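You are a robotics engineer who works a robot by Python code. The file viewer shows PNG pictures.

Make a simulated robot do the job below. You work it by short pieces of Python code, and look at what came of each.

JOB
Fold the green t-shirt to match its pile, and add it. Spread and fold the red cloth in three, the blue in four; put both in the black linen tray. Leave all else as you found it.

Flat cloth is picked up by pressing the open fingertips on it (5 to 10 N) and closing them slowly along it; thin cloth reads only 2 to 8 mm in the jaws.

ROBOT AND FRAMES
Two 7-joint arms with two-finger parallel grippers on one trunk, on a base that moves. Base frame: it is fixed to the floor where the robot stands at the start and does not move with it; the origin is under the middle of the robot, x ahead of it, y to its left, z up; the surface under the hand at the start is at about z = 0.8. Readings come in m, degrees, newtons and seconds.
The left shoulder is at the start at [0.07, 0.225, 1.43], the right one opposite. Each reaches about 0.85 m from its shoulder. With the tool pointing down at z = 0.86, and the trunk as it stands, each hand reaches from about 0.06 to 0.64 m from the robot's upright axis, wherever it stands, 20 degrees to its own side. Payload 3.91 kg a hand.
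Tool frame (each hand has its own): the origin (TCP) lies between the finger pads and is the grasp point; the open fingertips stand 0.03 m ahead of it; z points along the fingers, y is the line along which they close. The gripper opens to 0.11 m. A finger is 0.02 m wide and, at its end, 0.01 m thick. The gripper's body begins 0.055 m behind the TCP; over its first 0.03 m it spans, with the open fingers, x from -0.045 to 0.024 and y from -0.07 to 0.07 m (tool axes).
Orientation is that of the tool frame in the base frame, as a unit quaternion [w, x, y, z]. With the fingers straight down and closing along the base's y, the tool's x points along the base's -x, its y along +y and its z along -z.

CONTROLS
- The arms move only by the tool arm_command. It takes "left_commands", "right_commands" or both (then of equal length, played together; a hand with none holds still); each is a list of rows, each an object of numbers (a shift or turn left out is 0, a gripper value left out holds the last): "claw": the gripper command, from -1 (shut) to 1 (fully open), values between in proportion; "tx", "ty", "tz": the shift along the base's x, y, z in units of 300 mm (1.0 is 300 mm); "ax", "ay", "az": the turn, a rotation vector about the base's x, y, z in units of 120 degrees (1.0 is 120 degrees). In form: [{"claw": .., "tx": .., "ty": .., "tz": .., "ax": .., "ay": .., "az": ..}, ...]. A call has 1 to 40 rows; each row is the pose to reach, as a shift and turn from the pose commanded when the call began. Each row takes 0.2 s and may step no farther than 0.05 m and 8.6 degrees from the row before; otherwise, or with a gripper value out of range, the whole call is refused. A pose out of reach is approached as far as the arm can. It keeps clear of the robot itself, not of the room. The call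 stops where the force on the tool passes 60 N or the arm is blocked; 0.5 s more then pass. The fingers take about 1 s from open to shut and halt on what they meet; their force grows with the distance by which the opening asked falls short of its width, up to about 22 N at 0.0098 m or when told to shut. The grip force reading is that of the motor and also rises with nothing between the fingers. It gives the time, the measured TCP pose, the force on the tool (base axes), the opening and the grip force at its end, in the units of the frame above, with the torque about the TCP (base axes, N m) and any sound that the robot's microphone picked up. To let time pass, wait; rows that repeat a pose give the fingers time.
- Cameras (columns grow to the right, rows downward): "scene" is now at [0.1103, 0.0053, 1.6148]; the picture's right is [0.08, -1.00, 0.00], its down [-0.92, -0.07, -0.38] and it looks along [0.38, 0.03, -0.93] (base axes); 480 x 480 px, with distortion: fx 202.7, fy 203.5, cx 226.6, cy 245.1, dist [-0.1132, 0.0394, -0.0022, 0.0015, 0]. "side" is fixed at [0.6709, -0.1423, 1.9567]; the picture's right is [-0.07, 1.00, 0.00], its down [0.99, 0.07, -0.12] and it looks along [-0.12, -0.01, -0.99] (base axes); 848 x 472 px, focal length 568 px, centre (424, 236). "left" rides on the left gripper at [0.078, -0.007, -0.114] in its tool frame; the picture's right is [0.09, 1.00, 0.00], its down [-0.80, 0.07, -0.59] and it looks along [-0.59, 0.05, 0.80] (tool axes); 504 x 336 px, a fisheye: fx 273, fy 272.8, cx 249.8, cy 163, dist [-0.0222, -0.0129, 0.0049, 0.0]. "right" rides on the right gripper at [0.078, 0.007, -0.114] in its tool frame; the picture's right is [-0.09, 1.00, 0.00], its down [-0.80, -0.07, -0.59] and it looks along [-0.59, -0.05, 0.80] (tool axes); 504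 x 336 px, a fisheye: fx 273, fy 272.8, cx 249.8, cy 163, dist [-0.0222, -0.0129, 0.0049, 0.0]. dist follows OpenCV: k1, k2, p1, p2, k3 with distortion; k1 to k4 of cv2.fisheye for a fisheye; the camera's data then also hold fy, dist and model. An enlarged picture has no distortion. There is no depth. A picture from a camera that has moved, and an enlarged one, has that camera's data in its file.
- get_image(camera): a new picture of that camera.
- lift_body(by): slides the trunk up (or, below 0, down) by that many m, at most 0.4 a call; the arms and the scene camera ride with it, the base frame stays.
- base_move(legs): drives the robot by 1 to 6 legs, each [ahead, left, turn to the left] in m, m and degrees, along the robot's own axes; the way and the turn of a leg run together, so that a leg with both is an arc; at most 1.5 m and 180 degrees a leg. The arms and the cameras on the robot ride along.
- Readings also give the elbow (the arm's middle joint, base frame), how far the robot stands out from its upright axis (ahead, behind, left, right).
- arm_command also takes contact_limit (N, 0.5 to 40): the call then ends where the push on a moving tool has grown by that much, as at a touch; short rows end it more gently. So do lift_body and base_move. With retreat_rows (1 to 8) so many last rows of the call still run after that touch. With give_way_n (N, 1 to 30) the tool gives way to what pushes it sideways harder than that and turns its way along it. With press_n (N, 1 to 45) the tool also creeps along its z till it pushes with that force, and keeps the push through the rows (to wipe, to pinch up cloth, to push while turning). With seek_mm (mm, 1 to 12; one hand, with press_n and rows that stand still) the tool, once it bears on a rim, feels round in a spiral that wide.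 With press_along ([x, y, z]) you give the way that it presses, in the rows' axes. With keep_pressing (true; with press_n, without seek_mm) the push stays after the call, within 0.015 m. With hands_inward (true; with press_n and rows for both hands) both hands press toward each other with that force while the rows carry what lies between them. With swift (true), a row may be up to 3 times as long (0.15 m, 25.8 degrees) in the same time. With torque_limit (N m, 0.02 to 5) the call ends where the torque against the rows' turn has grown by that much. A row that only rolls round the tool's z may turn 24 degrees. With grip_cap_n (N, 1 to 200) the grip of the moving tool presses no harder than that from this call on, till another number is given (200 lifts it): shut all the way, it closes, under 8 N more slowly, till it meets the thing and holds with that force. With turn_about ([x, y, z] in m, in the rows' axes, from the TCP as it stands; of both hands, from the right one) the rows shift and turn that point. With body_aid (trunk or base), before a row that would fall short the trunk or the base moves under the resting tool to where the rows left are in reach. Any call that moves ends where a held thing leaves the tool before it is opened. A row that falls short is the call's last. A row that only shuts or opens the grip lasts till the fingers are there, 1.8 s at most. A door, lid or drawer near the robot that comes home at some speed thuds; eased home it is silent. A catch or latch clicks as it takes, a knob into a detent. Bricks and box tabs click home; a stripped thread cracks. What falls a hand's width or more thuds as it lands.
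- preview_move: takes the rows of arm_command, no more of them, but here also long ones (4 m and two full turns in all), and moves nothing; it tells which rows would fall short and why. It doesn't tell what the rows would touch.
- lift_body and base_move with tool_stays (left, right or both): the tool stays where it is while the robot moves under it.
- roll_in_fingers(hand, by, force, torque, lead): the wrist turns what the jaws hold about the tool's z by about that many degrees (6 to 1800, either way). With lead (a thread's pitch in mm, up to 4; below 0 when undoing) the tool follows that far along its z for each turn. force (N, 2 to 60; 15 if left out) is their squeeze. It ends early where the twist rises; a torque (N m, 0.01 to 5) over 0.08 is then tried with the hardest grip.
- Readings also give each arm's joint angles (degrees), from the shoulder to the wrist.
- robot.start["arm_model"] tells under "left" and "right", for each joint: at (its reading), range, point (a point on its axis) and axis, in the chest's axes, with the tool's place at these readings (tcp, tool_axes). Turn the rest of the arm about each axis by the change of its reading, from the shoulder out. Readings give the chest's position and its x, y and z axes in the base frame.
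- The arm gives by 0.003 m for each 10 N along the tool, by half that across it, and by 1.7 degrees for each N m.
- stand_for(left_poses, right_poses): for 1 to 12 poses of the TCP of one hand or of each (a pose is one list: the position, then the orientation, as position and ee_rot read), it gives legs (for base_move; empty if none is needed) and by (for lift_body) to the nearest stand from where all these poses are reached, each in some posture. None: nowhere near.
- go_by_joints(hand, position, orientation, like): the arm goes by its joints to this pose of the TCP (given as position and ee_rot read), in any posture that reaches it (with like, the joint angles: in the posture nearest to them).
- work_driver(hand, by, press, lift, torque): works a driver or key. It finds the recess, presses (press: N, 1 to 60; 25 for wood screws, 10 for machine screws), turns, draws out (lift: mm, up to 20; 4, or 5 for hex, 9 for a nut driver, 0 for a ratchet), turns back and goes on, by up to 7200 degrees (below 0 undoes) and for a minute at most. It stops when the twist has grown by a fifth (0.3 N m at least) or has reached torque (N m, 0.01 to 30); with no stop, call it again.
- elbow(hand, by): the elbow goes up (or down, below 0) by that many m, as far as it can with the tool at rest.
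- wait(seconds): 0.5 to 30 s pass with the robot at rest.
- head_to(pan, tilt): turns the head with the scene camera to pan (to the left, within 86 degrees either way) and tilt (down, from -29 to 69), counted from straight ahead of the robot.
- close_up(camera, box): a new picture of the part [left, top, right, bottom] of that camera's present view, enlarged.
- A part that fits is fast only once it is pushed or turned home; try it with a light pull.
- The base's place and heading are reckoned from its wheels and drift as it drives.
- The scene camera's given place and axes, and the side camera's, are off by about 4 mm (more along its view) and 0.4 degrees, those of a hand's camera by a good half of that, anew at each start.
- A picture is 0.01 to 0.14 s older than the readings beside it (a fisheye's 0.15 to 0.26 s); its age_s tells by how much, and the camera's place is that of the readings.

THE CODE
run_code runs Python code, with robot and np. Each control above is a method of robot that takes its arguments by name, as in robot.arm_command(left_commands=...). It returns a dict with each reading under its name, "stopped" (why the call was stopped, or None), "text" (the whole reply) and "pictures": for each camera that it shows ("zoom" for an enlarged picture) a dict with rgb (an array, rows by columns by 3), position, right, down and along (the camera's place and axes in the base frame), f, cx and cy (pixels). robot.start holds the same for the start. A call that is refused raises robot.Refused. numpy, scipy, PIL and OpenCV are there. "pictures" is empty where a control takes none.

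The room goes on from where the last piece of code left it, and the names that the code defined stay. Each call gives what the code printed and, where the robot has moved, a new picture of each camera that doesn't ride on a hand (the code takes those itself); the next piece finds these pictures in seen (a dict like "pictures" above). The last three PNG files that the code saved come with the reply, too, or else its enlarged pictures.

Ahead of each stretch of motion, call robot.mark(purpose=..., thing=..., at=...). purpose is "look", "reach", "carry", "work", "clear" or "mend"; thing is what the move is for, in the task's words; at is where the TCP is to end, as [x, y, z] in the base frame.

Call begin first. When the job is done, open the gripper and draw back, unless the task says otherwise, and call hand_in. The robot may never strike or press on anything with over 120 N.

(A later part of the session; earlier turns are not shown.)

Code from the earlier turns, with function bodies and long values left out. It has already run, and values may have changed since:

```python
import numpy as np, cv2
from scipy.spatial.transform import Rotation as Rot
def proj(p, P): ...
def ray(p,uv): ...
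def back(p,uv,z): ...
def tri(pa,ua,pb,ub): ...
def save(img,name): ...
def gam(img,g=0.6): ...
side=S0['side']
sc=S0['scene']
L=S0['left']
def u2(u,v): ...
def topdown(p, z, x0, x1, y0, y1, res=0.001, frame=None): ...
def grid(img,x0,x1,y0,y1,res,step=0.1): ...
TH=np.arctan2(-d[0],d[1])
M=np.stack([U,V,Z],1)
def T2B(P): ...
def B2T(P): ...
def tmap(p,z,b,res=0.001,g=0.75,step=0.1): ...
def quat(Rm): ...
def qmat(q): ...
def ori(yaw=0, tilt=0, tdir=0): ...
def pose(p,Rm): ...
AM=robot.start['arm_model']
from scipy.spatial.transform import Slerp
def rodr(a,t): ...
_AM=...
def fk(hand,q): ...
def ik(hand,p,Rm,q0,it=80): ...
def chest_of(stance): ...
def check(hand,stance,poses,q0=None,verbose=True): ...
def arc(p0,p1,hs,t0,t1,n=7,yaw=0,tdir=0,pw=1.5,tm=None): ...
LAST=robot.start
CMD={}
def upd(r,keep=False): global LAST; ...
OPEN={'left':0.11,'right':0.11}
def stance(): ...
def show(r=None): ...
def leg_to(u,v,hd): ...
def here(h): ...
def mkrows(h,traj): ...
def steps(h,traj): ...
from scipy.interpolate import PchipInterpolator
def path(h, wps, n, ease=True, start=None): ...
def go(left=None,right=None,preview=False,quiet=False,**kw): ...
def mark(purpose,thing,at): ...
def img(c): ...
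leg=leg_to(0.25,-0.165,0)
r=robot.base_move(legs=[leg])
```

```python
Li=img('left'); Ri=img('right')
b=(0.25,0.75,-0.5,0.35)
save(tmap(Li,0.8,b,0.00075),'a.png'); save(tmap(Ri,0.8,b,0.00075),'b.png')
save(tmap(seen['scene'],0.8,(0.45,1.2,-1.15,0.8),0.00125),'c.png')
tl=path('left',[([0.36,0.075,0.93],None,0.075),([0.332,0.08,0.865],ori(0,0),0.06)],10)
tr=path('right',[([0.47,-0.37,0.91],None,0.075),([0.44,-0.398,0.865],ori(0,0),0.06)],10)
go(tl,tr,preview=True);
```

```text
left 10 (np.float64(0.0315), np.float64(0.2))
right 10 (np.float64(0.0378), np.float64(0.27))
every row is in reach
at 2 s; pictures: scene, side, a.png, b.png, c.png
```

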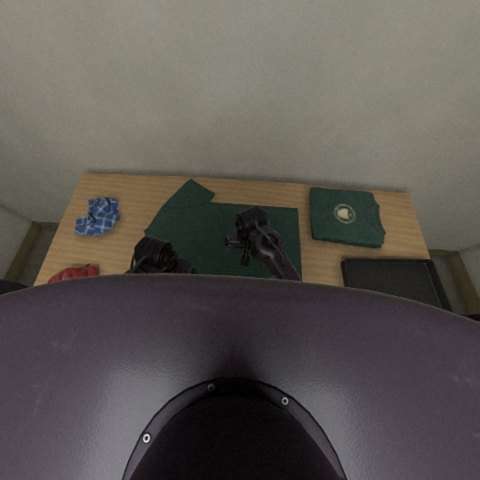

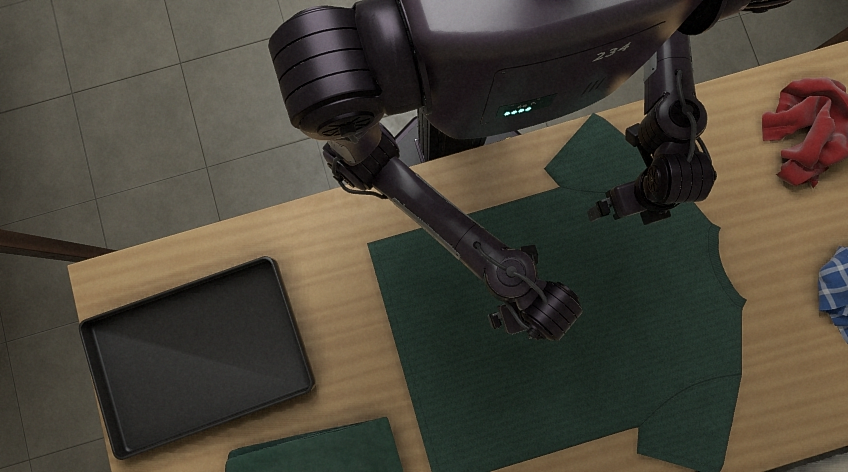

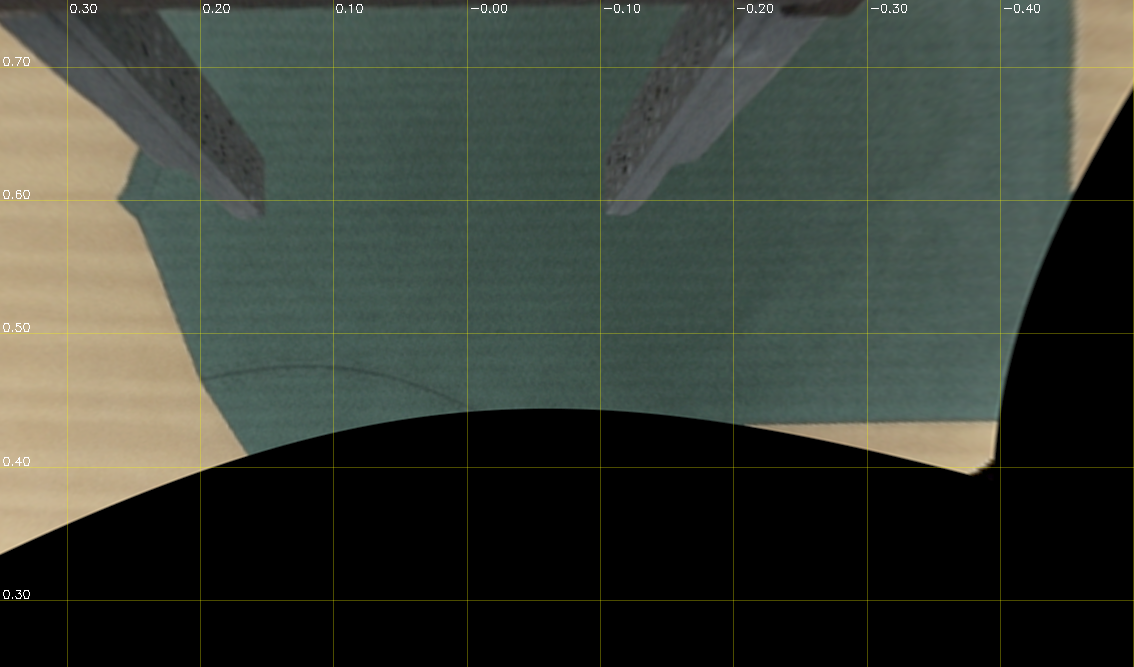

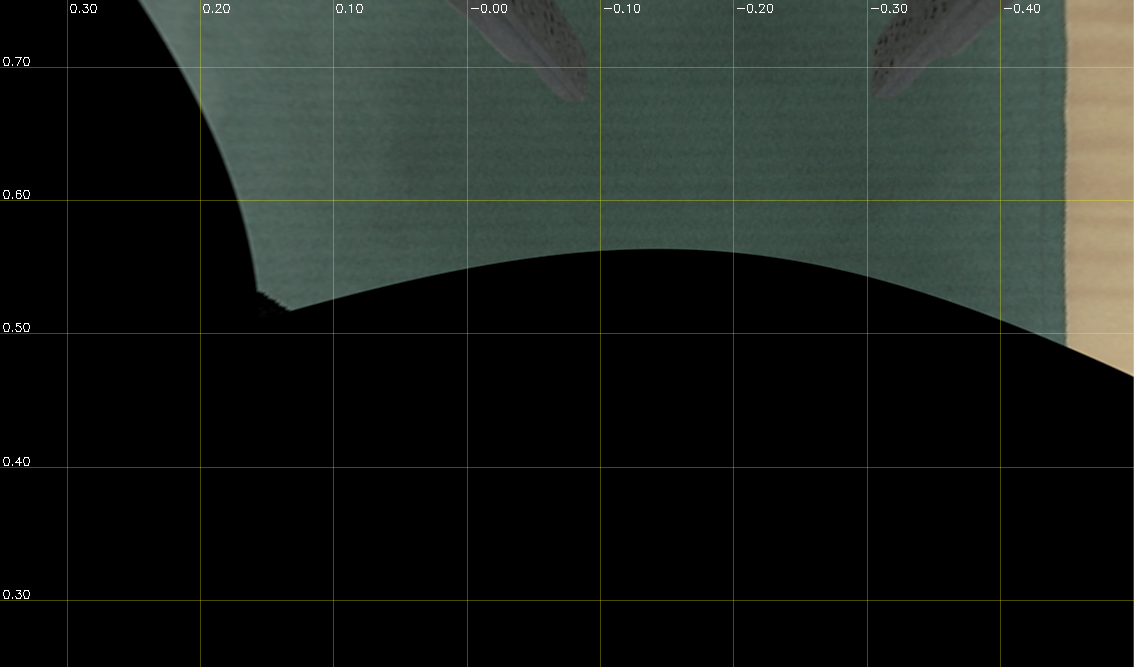

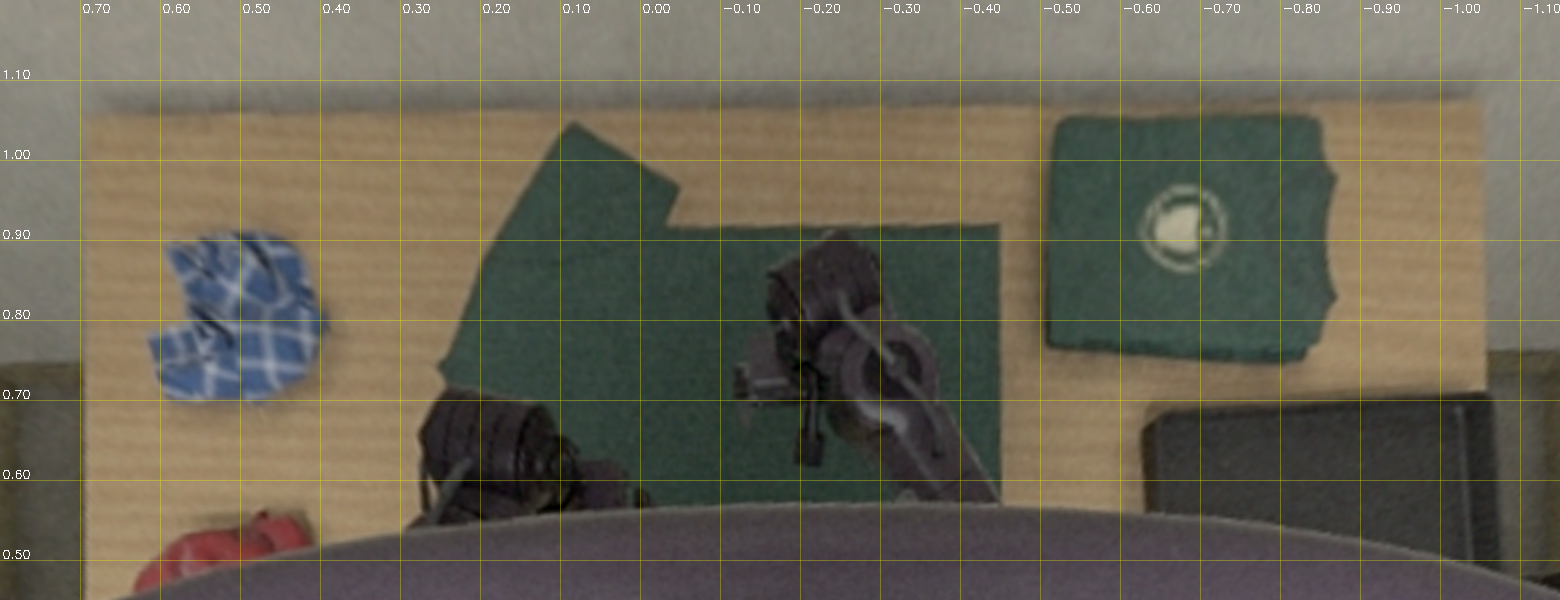

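```python
mark('reach','green t-shirt',[0.332,0.078,0.83])
tl=path('left',[([0.36,0.073,0.93],None,0.075),([0.332,0.078,0.86],ori(0,0),0.06)],10)
tr=path('right',[([0.47,-0.37,0.91],None,0.075),([0.444,-0.402,0.86],ori(0,0),0.06)],10)
go(tl,tr)
def handview(h,z=0.8,half=0.12,res=0.0004,p=None,ahead=0.03):
    p=p or img(h); c=B2T(LAST[h+'_position'])
    b=(c[0]-half+ahead,c[0]+half+ahead,c[1]-half,c[1]+half)
    im=tmap(p,z,b,res,0.75,0.02)
    Rm=M.T@qmat(LAST[h+'_ee_rot']); w=LAST[h+'_opening']
    for s in (-1,1):
        q=np.array([c+Rm@np.array([x,s*(w/2+y),0.03]) for x,y in ((-.01,0),(.01,0),(.01,.01),(-.01,.01))])
        cv2.polylines(im,[np.int32(np.c_[(b[3]-q[:,1])/res,(b[1]-q[:,0])/res])],True,(255,0,255),1)
    return im,p
def both(z=0.8,**kw):
    a,pl=handview('left',z,**kw); b_,pr=handview('right',z,**kw)
    n=min(a.shape[0],b_.shape[0])
    save(np.hstack([a[:n],b_[:n]]),'a.png')
    save(cv2.resize(gam(np.hstack([pl['rgb'],pr['rgb']]),0.75),None,fx=1.6,fy=1.6,interpolation=cv2.INTER_CUBIC),'b.png')
    return pl,pr
pl,pr=both()
```

```text
left off the last row by 0.1146
   right off the last row by 0.1039
t 4.4 stopped: None stance [ 0.257 -0.164  0.469  1.431]
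  left [0.3851 0.0641 0.9606] z [-0.  0. -1.] y [-0.01  1.    0.  ] open 0.0791 gf 0.0 F [0.6 1.3 0.8] q [-66  -9  -2 136  17 -69 -24] el [0.06 0.01 1.29]
  right [ 0.4929 -0.3403  0.9279] z [-0. -0. -1.] y [-0.01  1.   -0.  ] open 0.0819 gf 0.1 F [1.5 0.3 0.5] q [-40  10 -12 122  -2 -82  18] el [ 0.15 -0.44  1.19]
left hand out of reach, approached as far as the arm can: row 6 (row 6: the arm would meet the robot's body; short by 0.025 m and 0.0 degrees)
left joints allow a turn about the tool's z of: [150.0, 0.0]
right joints allow a turn about the tool's z of: [240.0, -300.0]
at 4 s; pictures: scene, side, a.png, b.png
```

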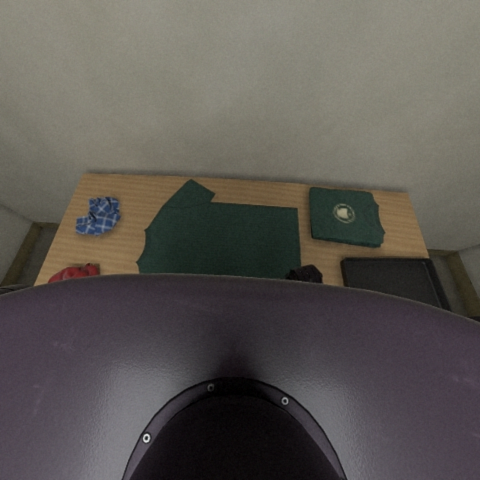

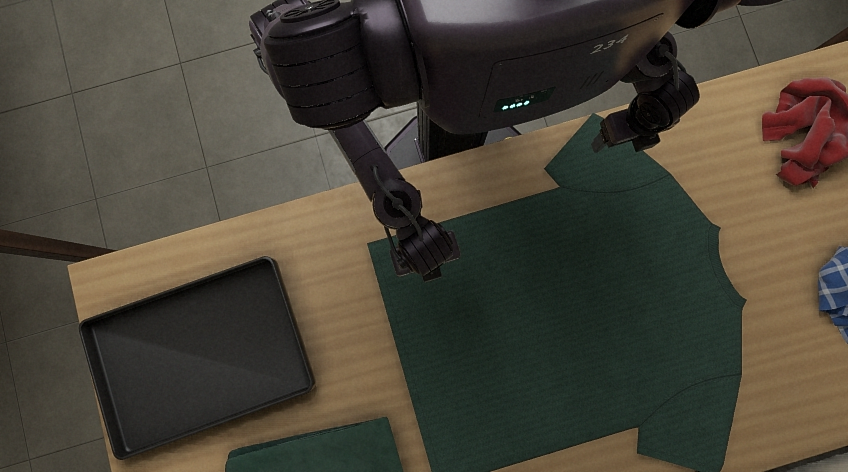

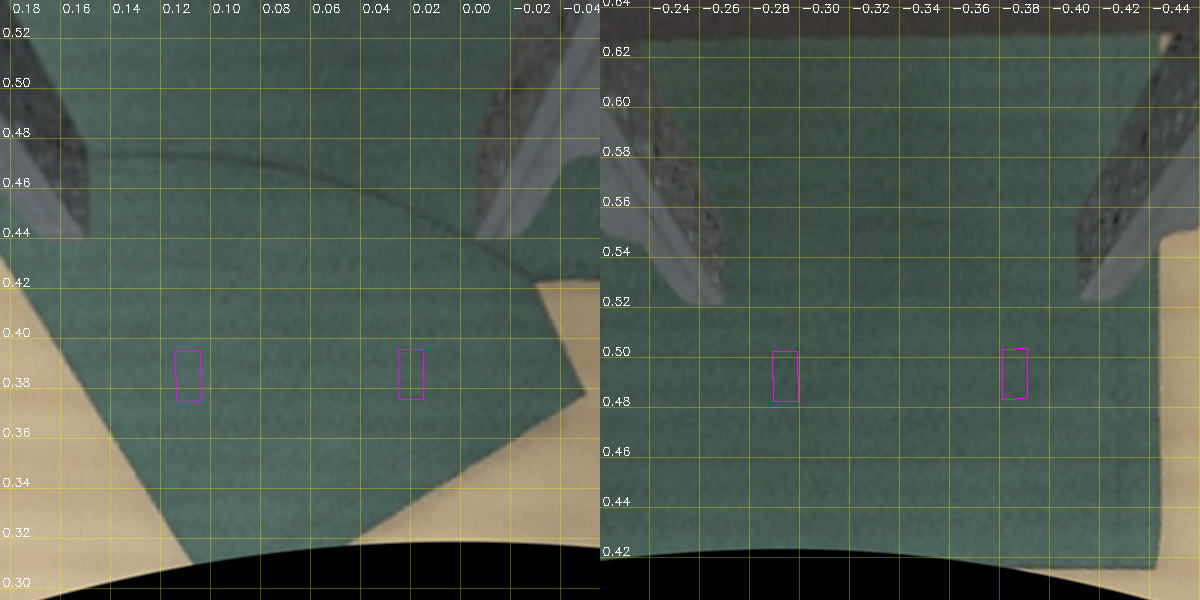

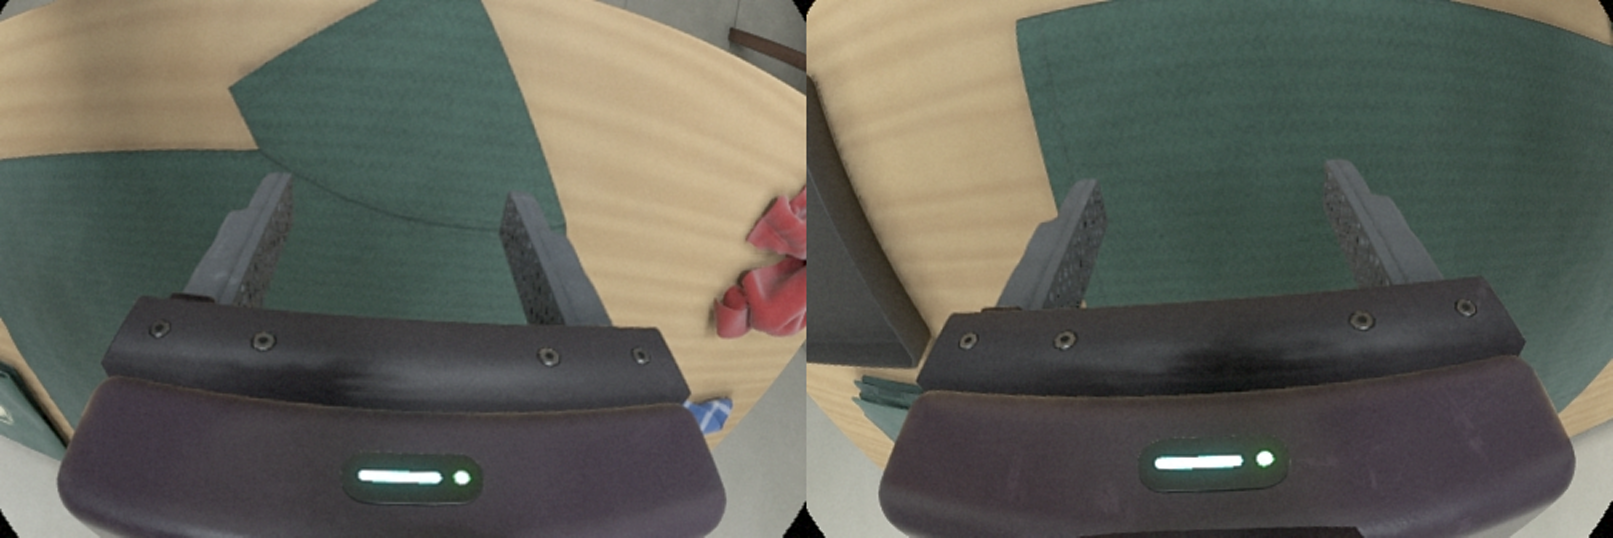

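```python
_AM['left']['rg'][1,0]=-3; _AM['right']['rg'][1,0]=-3
q0=LAST['left_joint angles']
for st in [(0.257,-0.164,0,1.43),(0.257,-0.164,0,1.445),(0.22,-0.164,0,1.43),(0.20,-0.164,0,1.43),(0.22,-0.2,0,1.43),(0.257,-0.164,-8,1.43)]:
    print(st)
    check('left',st,[([0.36,0.078,0.87],ori(0,0)),([0.335,0.078,0.83],ori(0,0))]+arc([0.335,0.08,0.83],[0.735,0.08,0.85],0.75,0,-25,7,pw=3)[1:],q0)
```

```text
(0.257, -0.164, 0, 1.43)
left [0.36  0.078 0.87 ] err 0.000 [-62   0   4 119  -8 -57   5] elbow [0.07 0.06 1.27]
left [0.335 0.078 0.83 ] err 0.000 [-61   1   3 111  -5 -50   4] elbow [0.07 0.07 1.27]
left [0.362 0.08  0.906] err 0.010 [-63   0   9 125 -19 -63  13] elbow [0.07 0.06 1.28]
left [0.435 0.08  0.965] err 0.005 [-44   0  20 130 -81 -77  66] elbow [0.13 0.07 1.2 ]
left [0.535 0.08  0.99 ] err 0.048 [-28   0  15 122 -81 -85  68] elbow [0.2  0.07 1.16]
left [0.635 0.08  0.975] err 0.059 [ -3   0  14  97 -81 -93  66] elbow [0.33 0.07 1.13]
left [0.708 0.08  0.924] err 0.000 [  10    0    5   78   -9 -103    4] elbow [0.4  0.06 1.14]
left [0.735 0.08  0.85 ] err 0.000 [ 30   2   2  37  -7 -92   4] elbow [0.49 0.07 1.18]
(0.257, -0.164, 0, 1.445)
left [0.36  0.078 0.87 ] err 0.000 [-60   0   4 116  -7 -56   4] elbow [0.07 0.06 1.28]
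left [0.335 0.078 0.83 ] err 0.000 [-59   1   3 107  -5 -49   3] elbow [0.08 0.07 1.27]
left [0.362 0.08  0.906] err 0.004 [-63   0   6 123 -12 -60   7] elbow [0.07 0.06 1.29]
left [0.435 0.08  0.965] err 0.000 [-46   0  18 128 -68 -77  54] elbow [0.12 0.07 1.22]
left [0.535 0.08  0.99 ] err 0.040 [-26   0  16 119 -81 -85  67] elbow [0.21 0.07 1.17]
left [0.635 0.08  0.975] err 0.049 [ -2   0  15  94 -81 -93  66] elbow [0.33 0.07 1.14]
left [0.708 0.08  0.924] err 0.000 [  11    0    6   75  -15 -100    9] elbow [0.4  0.06 1.15]
left [0.735 0.08  0.85 ] err 0.000 [ 33   3   1  29 -10 -87   8] elbow [0.51 0.07 1.21]
(0.22, -0.164, 0, 1.43)
left [0.36  0.078 0.87 ] err 0.000 [-56   0   5 118  -9 -62   5] elbow [0.05 0.06 1.24]
left [0.335 0.078 0.83 ] err 0.000 [-55   2   3 110  -6 -55   5] elbow [0.05 0.07 1.24]
left [0.362 0.08  0.906] err 0.000 [-59   0   7 125 -14 -66   9] elbow [0.04 0.06 1.26]
left [0.435 0.08  0.965] err 0.000 [-45   0  -3 131  27 -86 -25] elbow [0.09 0.06 1.21]
left [0.535 0.08  0.99 ] err 0.000 [ -22    8   -5  121   26 -102  -18] elbow [0.19 0.1  1.15]
left [0.635 0.08  0.975] err 0.000 [  -1    6   -6   99   23 -107  -18] elbow [0.31 0.09 1.13]
left [0.708 0.08  0.924] err 0.000 [  18    2   -4   67   21 -101  -18] elbow [0.4  0.07 1.15]
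left [0.735 0.08  0.85 ] err 0.005 [ 52   2   0   5   0 -77  -2] elbow [0.52 0.07 1.24]
(0.2, -0.164, 0, 1.43)
left [0.36  0.078 0.87 ] err 0.000 [-52   0   5 117  -9 -65   5] elbow [0.04 0.06 1.23]
left [0.335 0.078 0.83 ] err 0.000 [-52   2   3 109  -7 -57   5] elbow [0.04 0.07 1.23]
left [0.362 0.08  0.906] err 0.000 [-55   0   7 124 -16 -69  11] elbow [0.03 0.06 1.24]
left [0.435 0.08  0.965] err 0.000 [-42   0  -1 129  20 -88 -19] elbow [0.08 0.06 1.19]
left [0.535 0.08  0.99 ] err 0.000 [ -19    5   -3  118   19 -103  -14] elbow [0.19 0.09 1.14]
left [0.635 0.08  0.975] err 0.000 [   3    4   -3   95   17 -106  -14] elbow [0.3  0.08 1.13]
left [0.708 0.08  0.924] err 0.000 [ 22   1  -2  62  14 -99 -14] elbow [0.4  0.07 1.16]
left [0.735 0.08  0.85 ] err 0.019 [ 44   2   1  17   0 -84  -2] elbow [0.51 0.07 1.26]
(0.22, -0.2, 0, 1.43)
left [0.36  0.078 0.87 ] err 0.000 [-54   1  14 117 -25 -61  14] elbow [0.06 0.03 1.24]
left [0.335 0.078 0.83 ] err 0.000 [-55   4  10 109 -18 -54  12] elbow [0.06 0.05 1.24]
left [0.362 0.08  0.906] err 0.000 [-56   0  18 123 -36 -65  23] elbow [0.05 0.03 1.25]
left [0.435 0.08  0.965] err 0.019 [-37   0  25 125 -81 -76  61] elbow [0.12 0.03 1.18]
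left [0.535 0.08  0.99 ] err 0.055 [-19   0  21 115 -81 -86  62] elbow [0.21 0.03 1.14]
left [0.635 0.08  0.975] err 0.051 [  8   0  22  84 -81 -98  59] elbow [0.35 0.03 1.14]
left [0.708 0.08  0.924] err 0.000 [  26    3   19   55  -63 -101   45] elbow [0.44 0.05 1.17]
left [0.735 0.08  0.85 ] err 0.025 [ 44   5   2  14   0 -83  -5] elbow [0.53 0.05 1.26]
(0.257, -0.164, -8, 1.43)
left [0.36  0.078 0.87 ] err 0.018 [-63   0  10 117 -17 -55  17] elbow [0.1  0.09 1.28]
left [0.335 0.078 0.83 ] err 0.011 [-63   0   6 109  -9 -47  11] elbow [0.1  0.09 1.28]
left [0.362 0.08  0.906] err 0.028 [-63   0  17 123 -38 -61  33] elbow [0.1  0.09 1.28]
left [0.435 0.08  0.965] err 0.000 [-53   0  25 133 -73 -70  64] elbow [0.13 0.09 1.23]
left [0.535 0.08  0.99 ] err 0.045 [-35   0  23 126 -81 -79  70] elbow [0.2  0.08 1.17]
left [0.635 0.08  0.975] err 0.062 [-10   0  23 103 -81 -90  66] elbow [0.32 0.06 1.13]
left [0.708 0.08  0.924] err 0.020 [  18    0   33   64  -81 -106   60] elbow [0.47 0.04 1.15]
left [0.735 0.08  0.85 ] err 0.000 [ 32  13   8  30 -60 -86  51] elbow [0.53 0.1  1.19]
at 4 s; pictures: none, as the robot has not moved
```

```python
_AM['left']['rg'][1,0]=-8; _AM['right']['rg'][1,0]=-8
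mark('reach','green t-shirt',[0.332,0.078,0.83])
r=robot.base_move(legs=[[-0.05,0,0]]); upd(r); show()
OPEN.update(left=0.079,right=0.082)
tl=path('left',[([0.335,0.078,0.858],ori(0,0),0.06)],5)
tr=path('right',[([0.44,-0.39,0.88],None,0.065),([0.438,-0.401,0.858],ori(0,0),0.06)],5)
go(tl,tr,preview=True)
go(tl,tr)
pl,pr=both()
```

```text
t 5.2 stopped: None stance [ 0.205 -0.164  0.469  1.431]
  left [0.3231 0.0635 0.9626] z [ 0.01  0.   -1.  ] y [-0.01  1.    0.  ] open 0.0791 gf 0.1 F [ 1.3 -0.2 -0.2] q [-66  -9  -2 136  17 -69 -24] el [0.01 0.01 1.29]
  right [ 0.4312 -0.3407  0.9301] z [ 0.01 -0.   -1.  ] y [-0.01  1.   -0.  ] open 0.0819 gf 0.1 F [ 0.2 -1.2 -0.2] q [-40  10 -12 122  -2 -82  18] el [ 0.1  -0.44  1.19]
left 5 (np.float64(0.027), np.float64(0.19))
right 5 (np.float64(0.024), np.float64(0.48))
every row is in reach
   left off the last row by 0.0089
   right off the last row by 0.0089
t 9.8 stopped: None stance [ 0.206 -0.164  0.469  1.431]
  left [0.3437 0.0794 0.8567] z [-0.01 -0.   -1.  ] y [ 0.  1. -0.] open 0.0598 gf 0.1 F [2.2 1.2 0.7] q [-35  54 -32 114 -25 -51  79] el [0.18 0.3  1.27]
  right [ 0.4467 -0.4003  0.8564] z [-0.01 -0.   -1.  ] y [ 0.  1. -0.] open 0.0598 gf 0.0 F [ 0.7 -0.1 -0.3] q [-37   2   3 108  -9 -72   8] el [ 0.11 -0.4   1.18]
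left joints allow a turn about the tool's z of: [280.0, -180.0]
right joints allow a turn about the tool's z of: [50.0, -280.0]
at 10 s; pictures: scene, side, a.png, b.png
```

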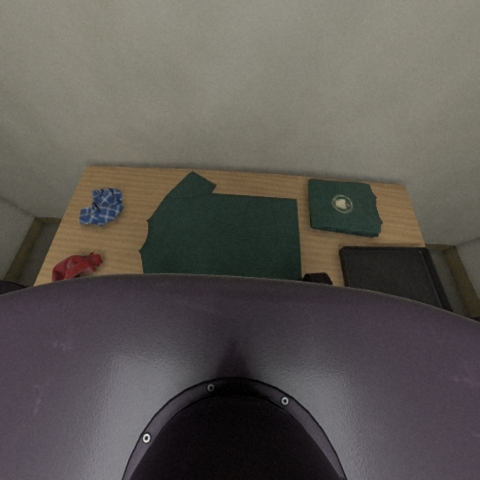

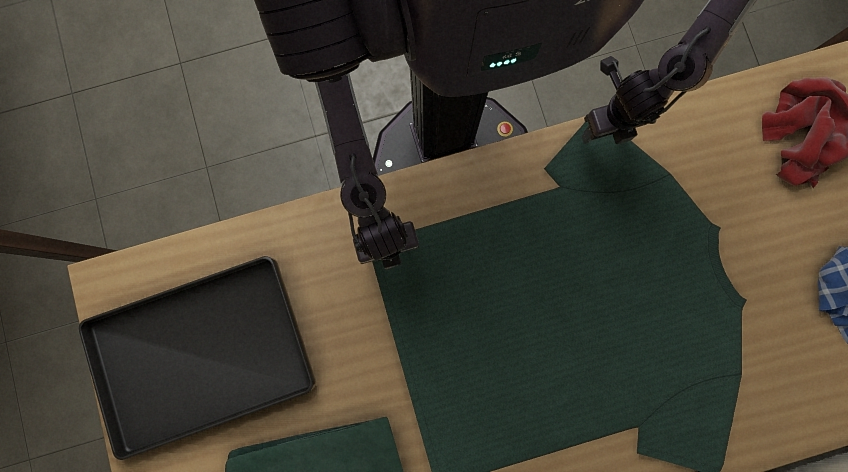

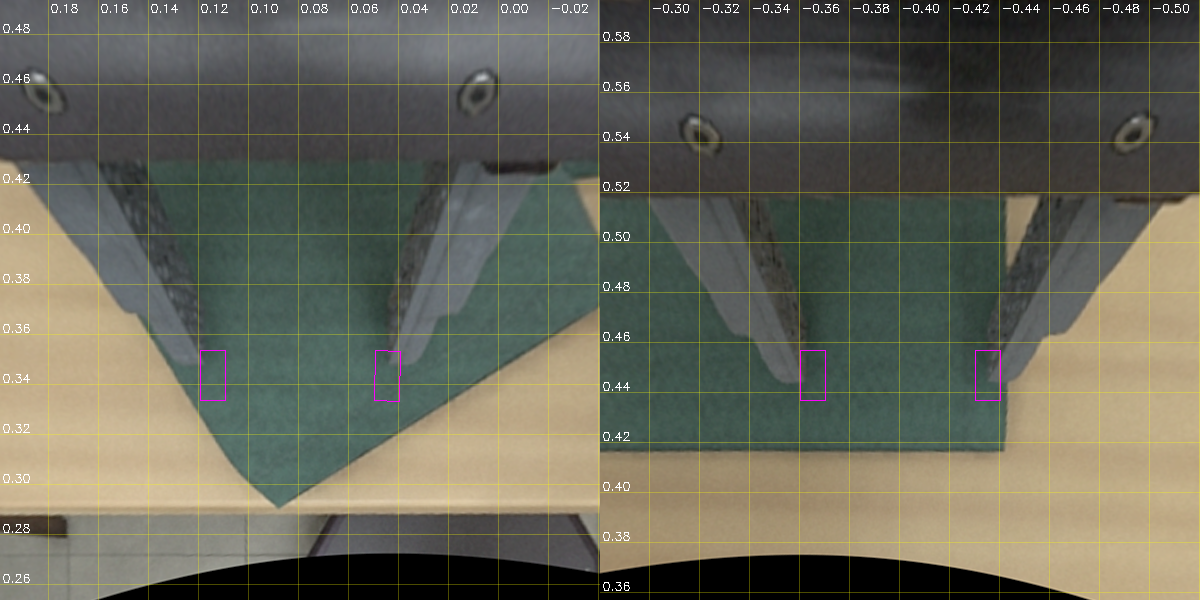

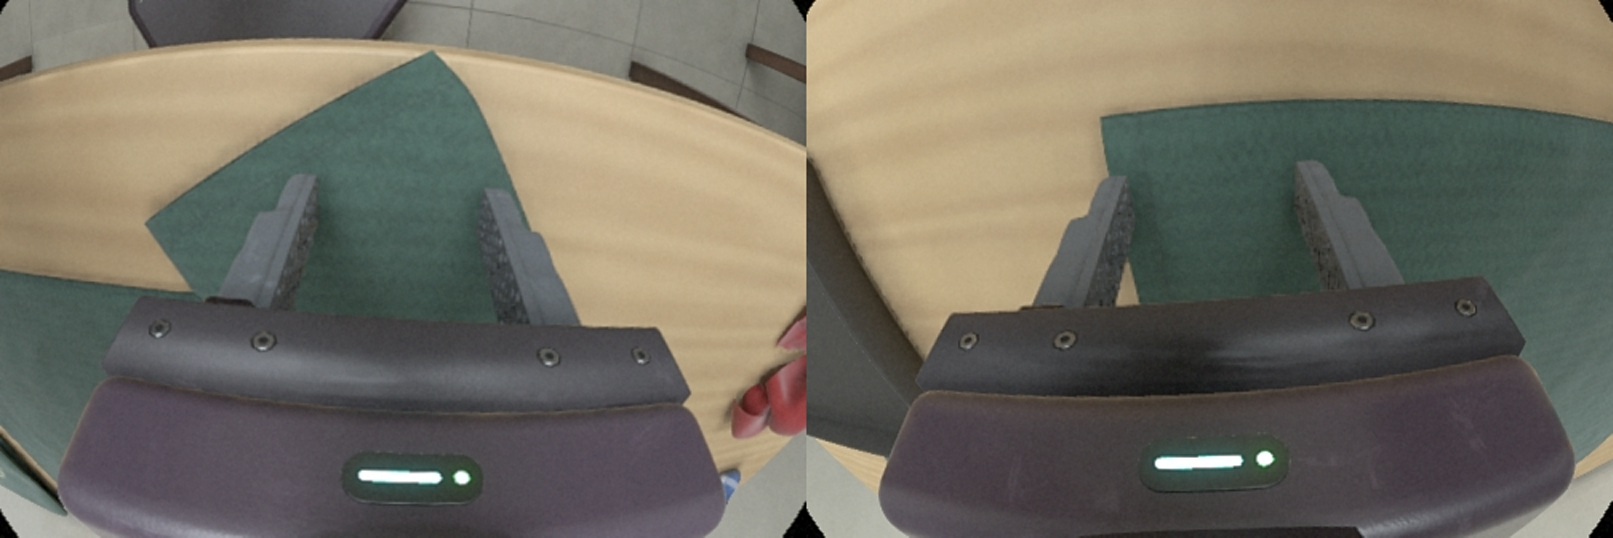

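```python
def hold(tr,n,w=None): 
    p,Rm,o=tr[-1]; return tr+[(p,Rm,o if w is None else w)]*n
tl=hold(path('left',[([0.334,0.079,0.844],ori(0,0),0.06)],2),6)
tr=hold(path('right',[([0.434,-0.400,0.844],ori(0,0),0.06)],2),6)
go(tl,tr,press_n=7,keep_pressing=True)
pl,pr=both()
print(robot.get_image(camera='left').keys())
```

```text
left off the last row by 0.0106
   right off the last row by 0.0115
t 11.9 stopped: None stance [ 0.206 -0.164  0.469  1.431]
  left [0.3338 0.079  0.8334] z [-0. -0. -1.] y [-0.  1. -0.] open 0.0598 gf 0.1 F [ 2.2 -0.4  1.6] q [-34  53 -36 110 -18 -49  74] el [0.18 0.29 1.26]
  right [ 0.4338 -0.4004  0.8325] z [ 0.  0. -1.] y [0. 1. 0.] open 0.0598 gf 0.2 F [-1.   0.2  6.1] q [-38   2   3 104  -9 -67   8] el [ 0.11 -0.4   1.18]
left joints allow a turn about the tool's z of: [300.0, -170.0]
right joints allow a turn about the tool's z of: [30.0, -280.0]
dict_keys(['stopped', 'text', 'taken', 'pictures'])
at 12 s; pictures: scene, side, a.png, b.png
```

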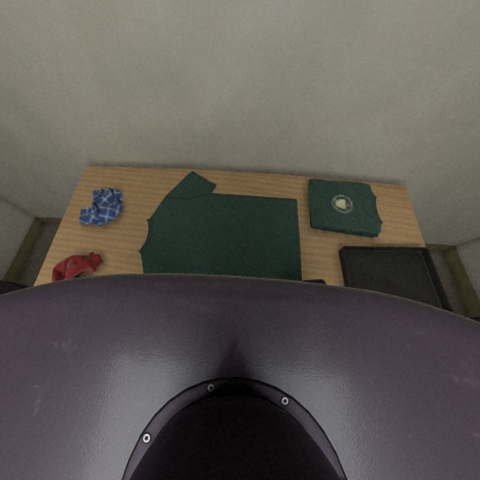

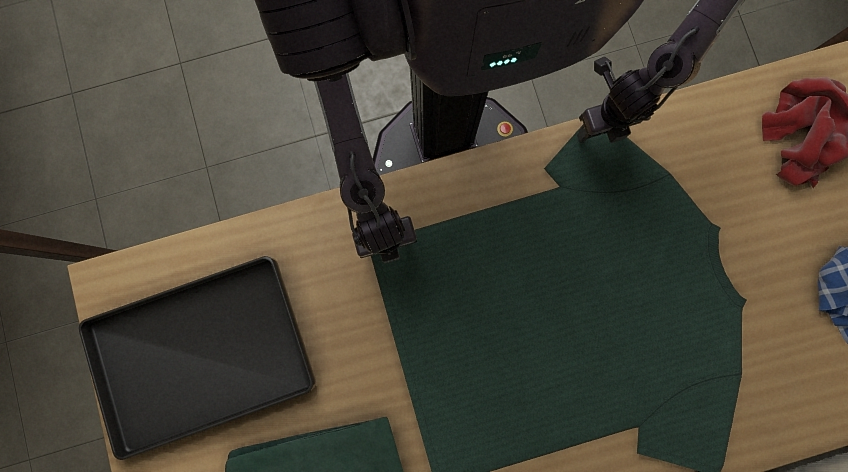

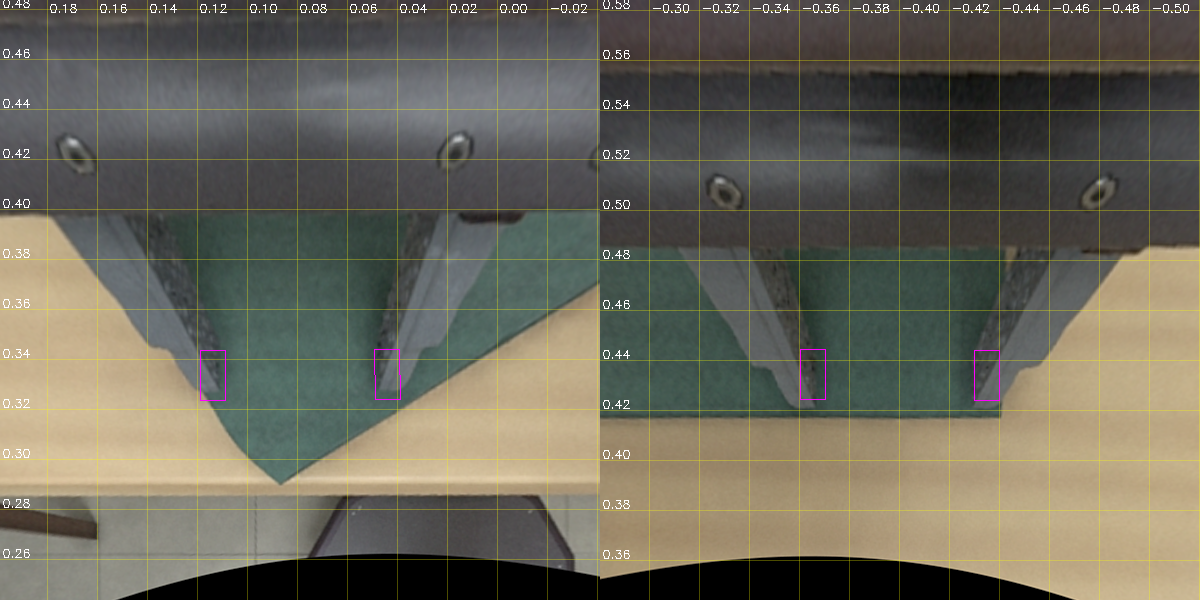

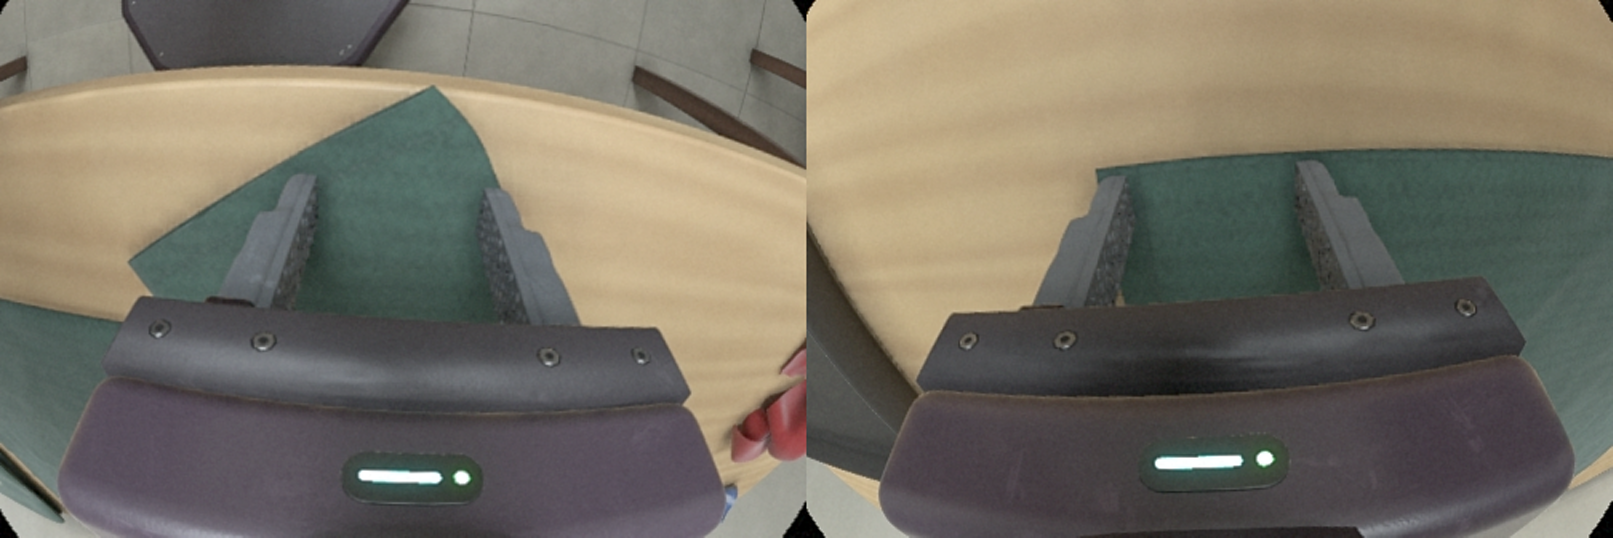

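```python
def closing(h,shift,n=10,pre=3,post=3,w0=None):
    p,Rm=here(h); w0=OPEN[h] if w0 is None else w0; shift=np.array(shift,float)
    tr=[(p,Rm,w0)]*pre
    for i in range(1,n+1): tr.append((p+shift*i/n,Rm,w0*(1-i/n)))
    return tr+[tr[-1]]*post
mark('work','green t-shirt',[0.334,0.079,0.833])
go(closing('left',[0,-0.004,0]),closing('right',[0,0.026,0]),press_n=7)
pl,pr=both()
```

```text
left off the last row by 0.0018
   right off the last row by 0.0009
t 15.4 stopped: None stance [ 0.206 -0.164  0.469  1.431]
  left [0.3346 0.0736 0.8325] z [ 0.  0. -1.] y [-0.  1.  0.] open 0.0038 gf 17.9 F [2.7 0.2 4.9] q [-34  52 -36 110 -18 -50  73] el [0.18 0.29 1.26]
  right [ 0.4342 -0.3752  0.8325] z [ 0. -0. -1.] y [-0.  1. -0.] open 0.0042 gf 21.5 F [-0.1 -2.4  8.6] q [-37   5  -4 105  -3 -67   9] el [ 0.11 -0.41  1.18]
left joints allow a turn about the tool's z of: [300.0, -170.0]
right joints allow a turn about the tool's z of: [40.0, -320.0]
at 16 s; pictures: scene, side, a.png, b.png
```

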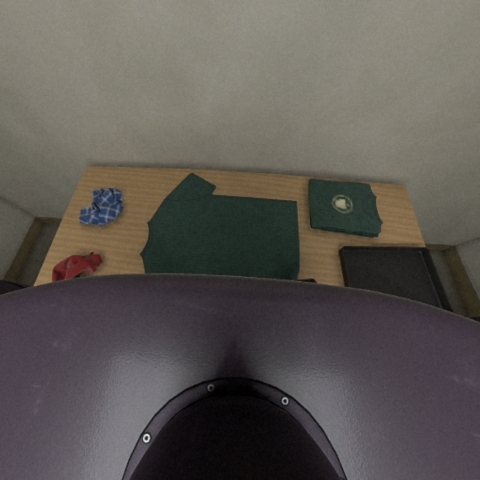

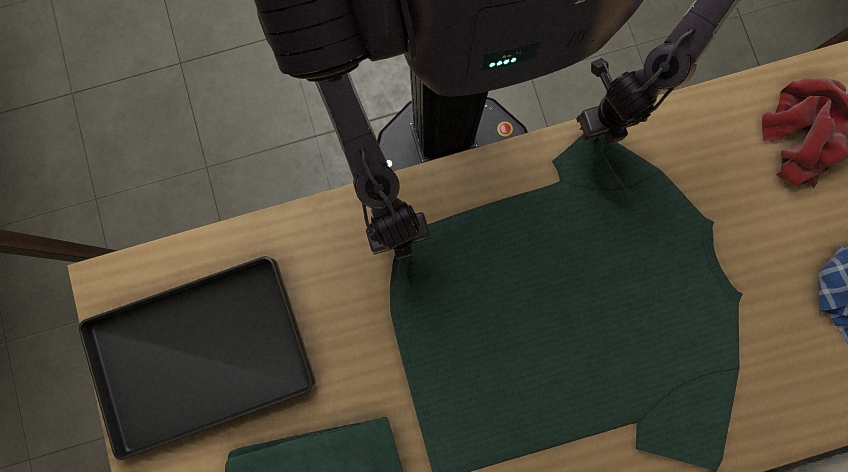

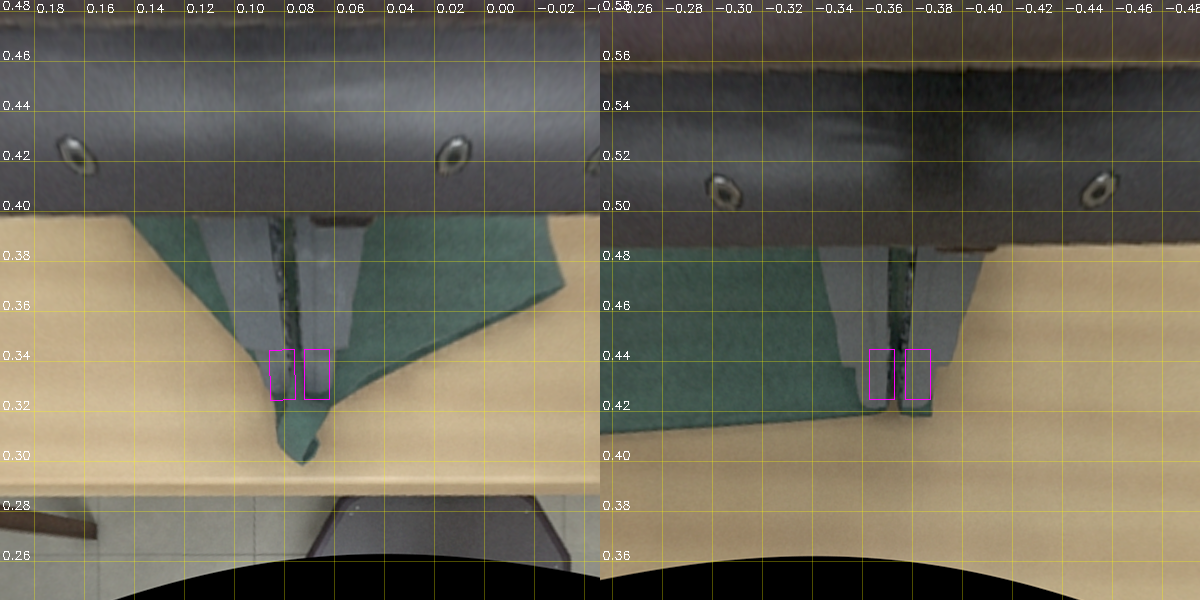

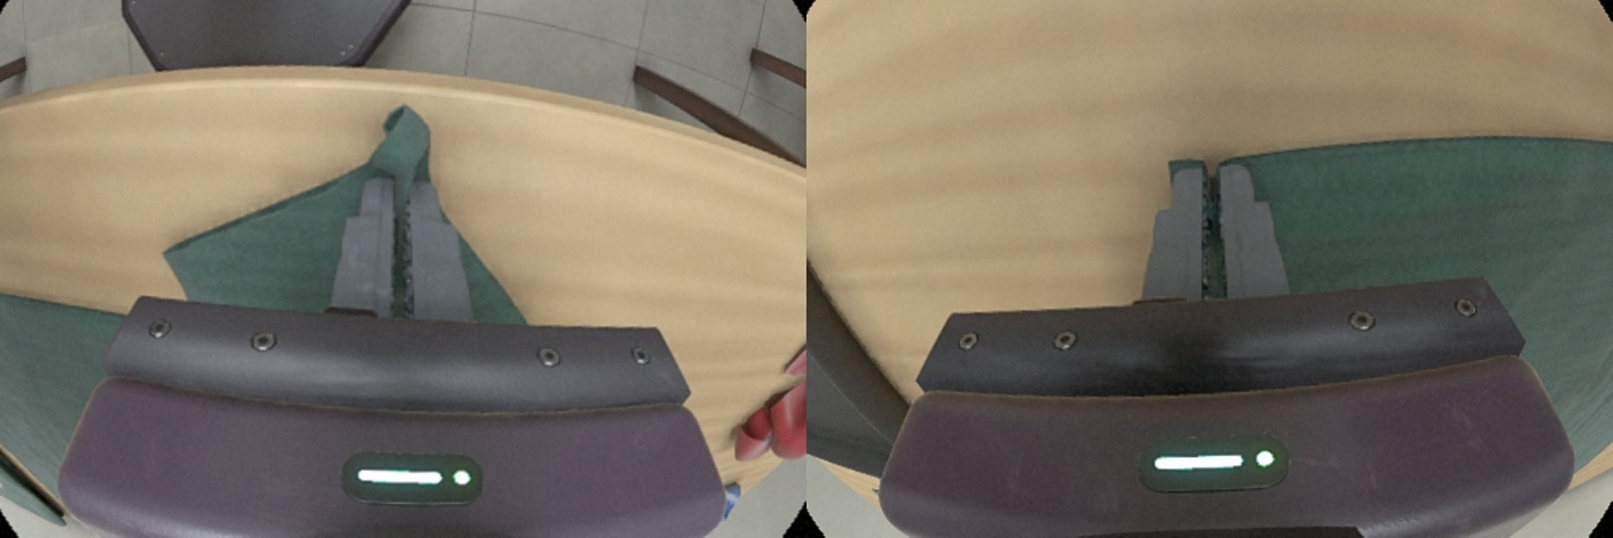

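```python
def sidez(b,z=0.8):
    # enlarged side picture covering the table-frame box b
    cs=T2B(np.array([[b[0],b[2],z],[b[0],b[3],z],[b[1],b[2],z],[b[1],b[3],z]]))
    uv=proj(side,cs); l,t=np.maximum(uv.min(0),0); r_,bt=np.minimum(uv.max(0),[848,472])
    return robot.close_up(camera='side',box=[int(l),int(t),int(r_),int(bt)])['pictures']['zoom']
def sidemap(b,z=0.803,res=0.0007,g=0.6,step=0.05,name='a.png'):
    p=sidez(b,z); im=tmap(p,z,b,res,g,step); save(im,name); return p
sidemap((0.25,1.1,-0.55,0.35));
def foldarc(h,p1,hs,t1,n,s1=1.0,pw=3,yaw=0,tdir=0,t0=0,s0=0,p0=None):
    if p0 is None: p0=here(h)[0]
    p0=np.array(p0,float); p1=np.array(p1,float); L=np.linalg.norm((p1-p0)[:2])/2; out=[]
    for s in np.linspace(s0,s1,n+1)[1:]:
        f=(1-np.cos(np.pi*s))/2
        p=p0+(p1-p0)*f; p[2]+=hs*L*np.sin(np.pi*s)
        out.append((p,ori(yaw,t0+(t1-t0)*s**pw,tdir),0.0))
    return out
PL0=here('left')[0]; PR0=here('right')[0]
tl=foldarc('left',[0.715,0.074,0.85],0.75,-18,20); tr=foldarc('right',[0.615,-0.385,0.85],0.7,-35,20,pw=2)
go(tl,tr,preview=True);
```

```text
left 20 (np.float64(0.0299), np.float64(2.57))
right 20 (np.float64(0.0143), np.float64(3.41))
right hand would fall short: row 20 (row 20: the arm can't take that pose from this posture; short by 0.009 m and 3.0 degrees; another posture of the arm reaches the last pose; with body_aid the robot looks for a place from which the rows are in reach)
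at 16 s; pictures: scene, side, a.png
```

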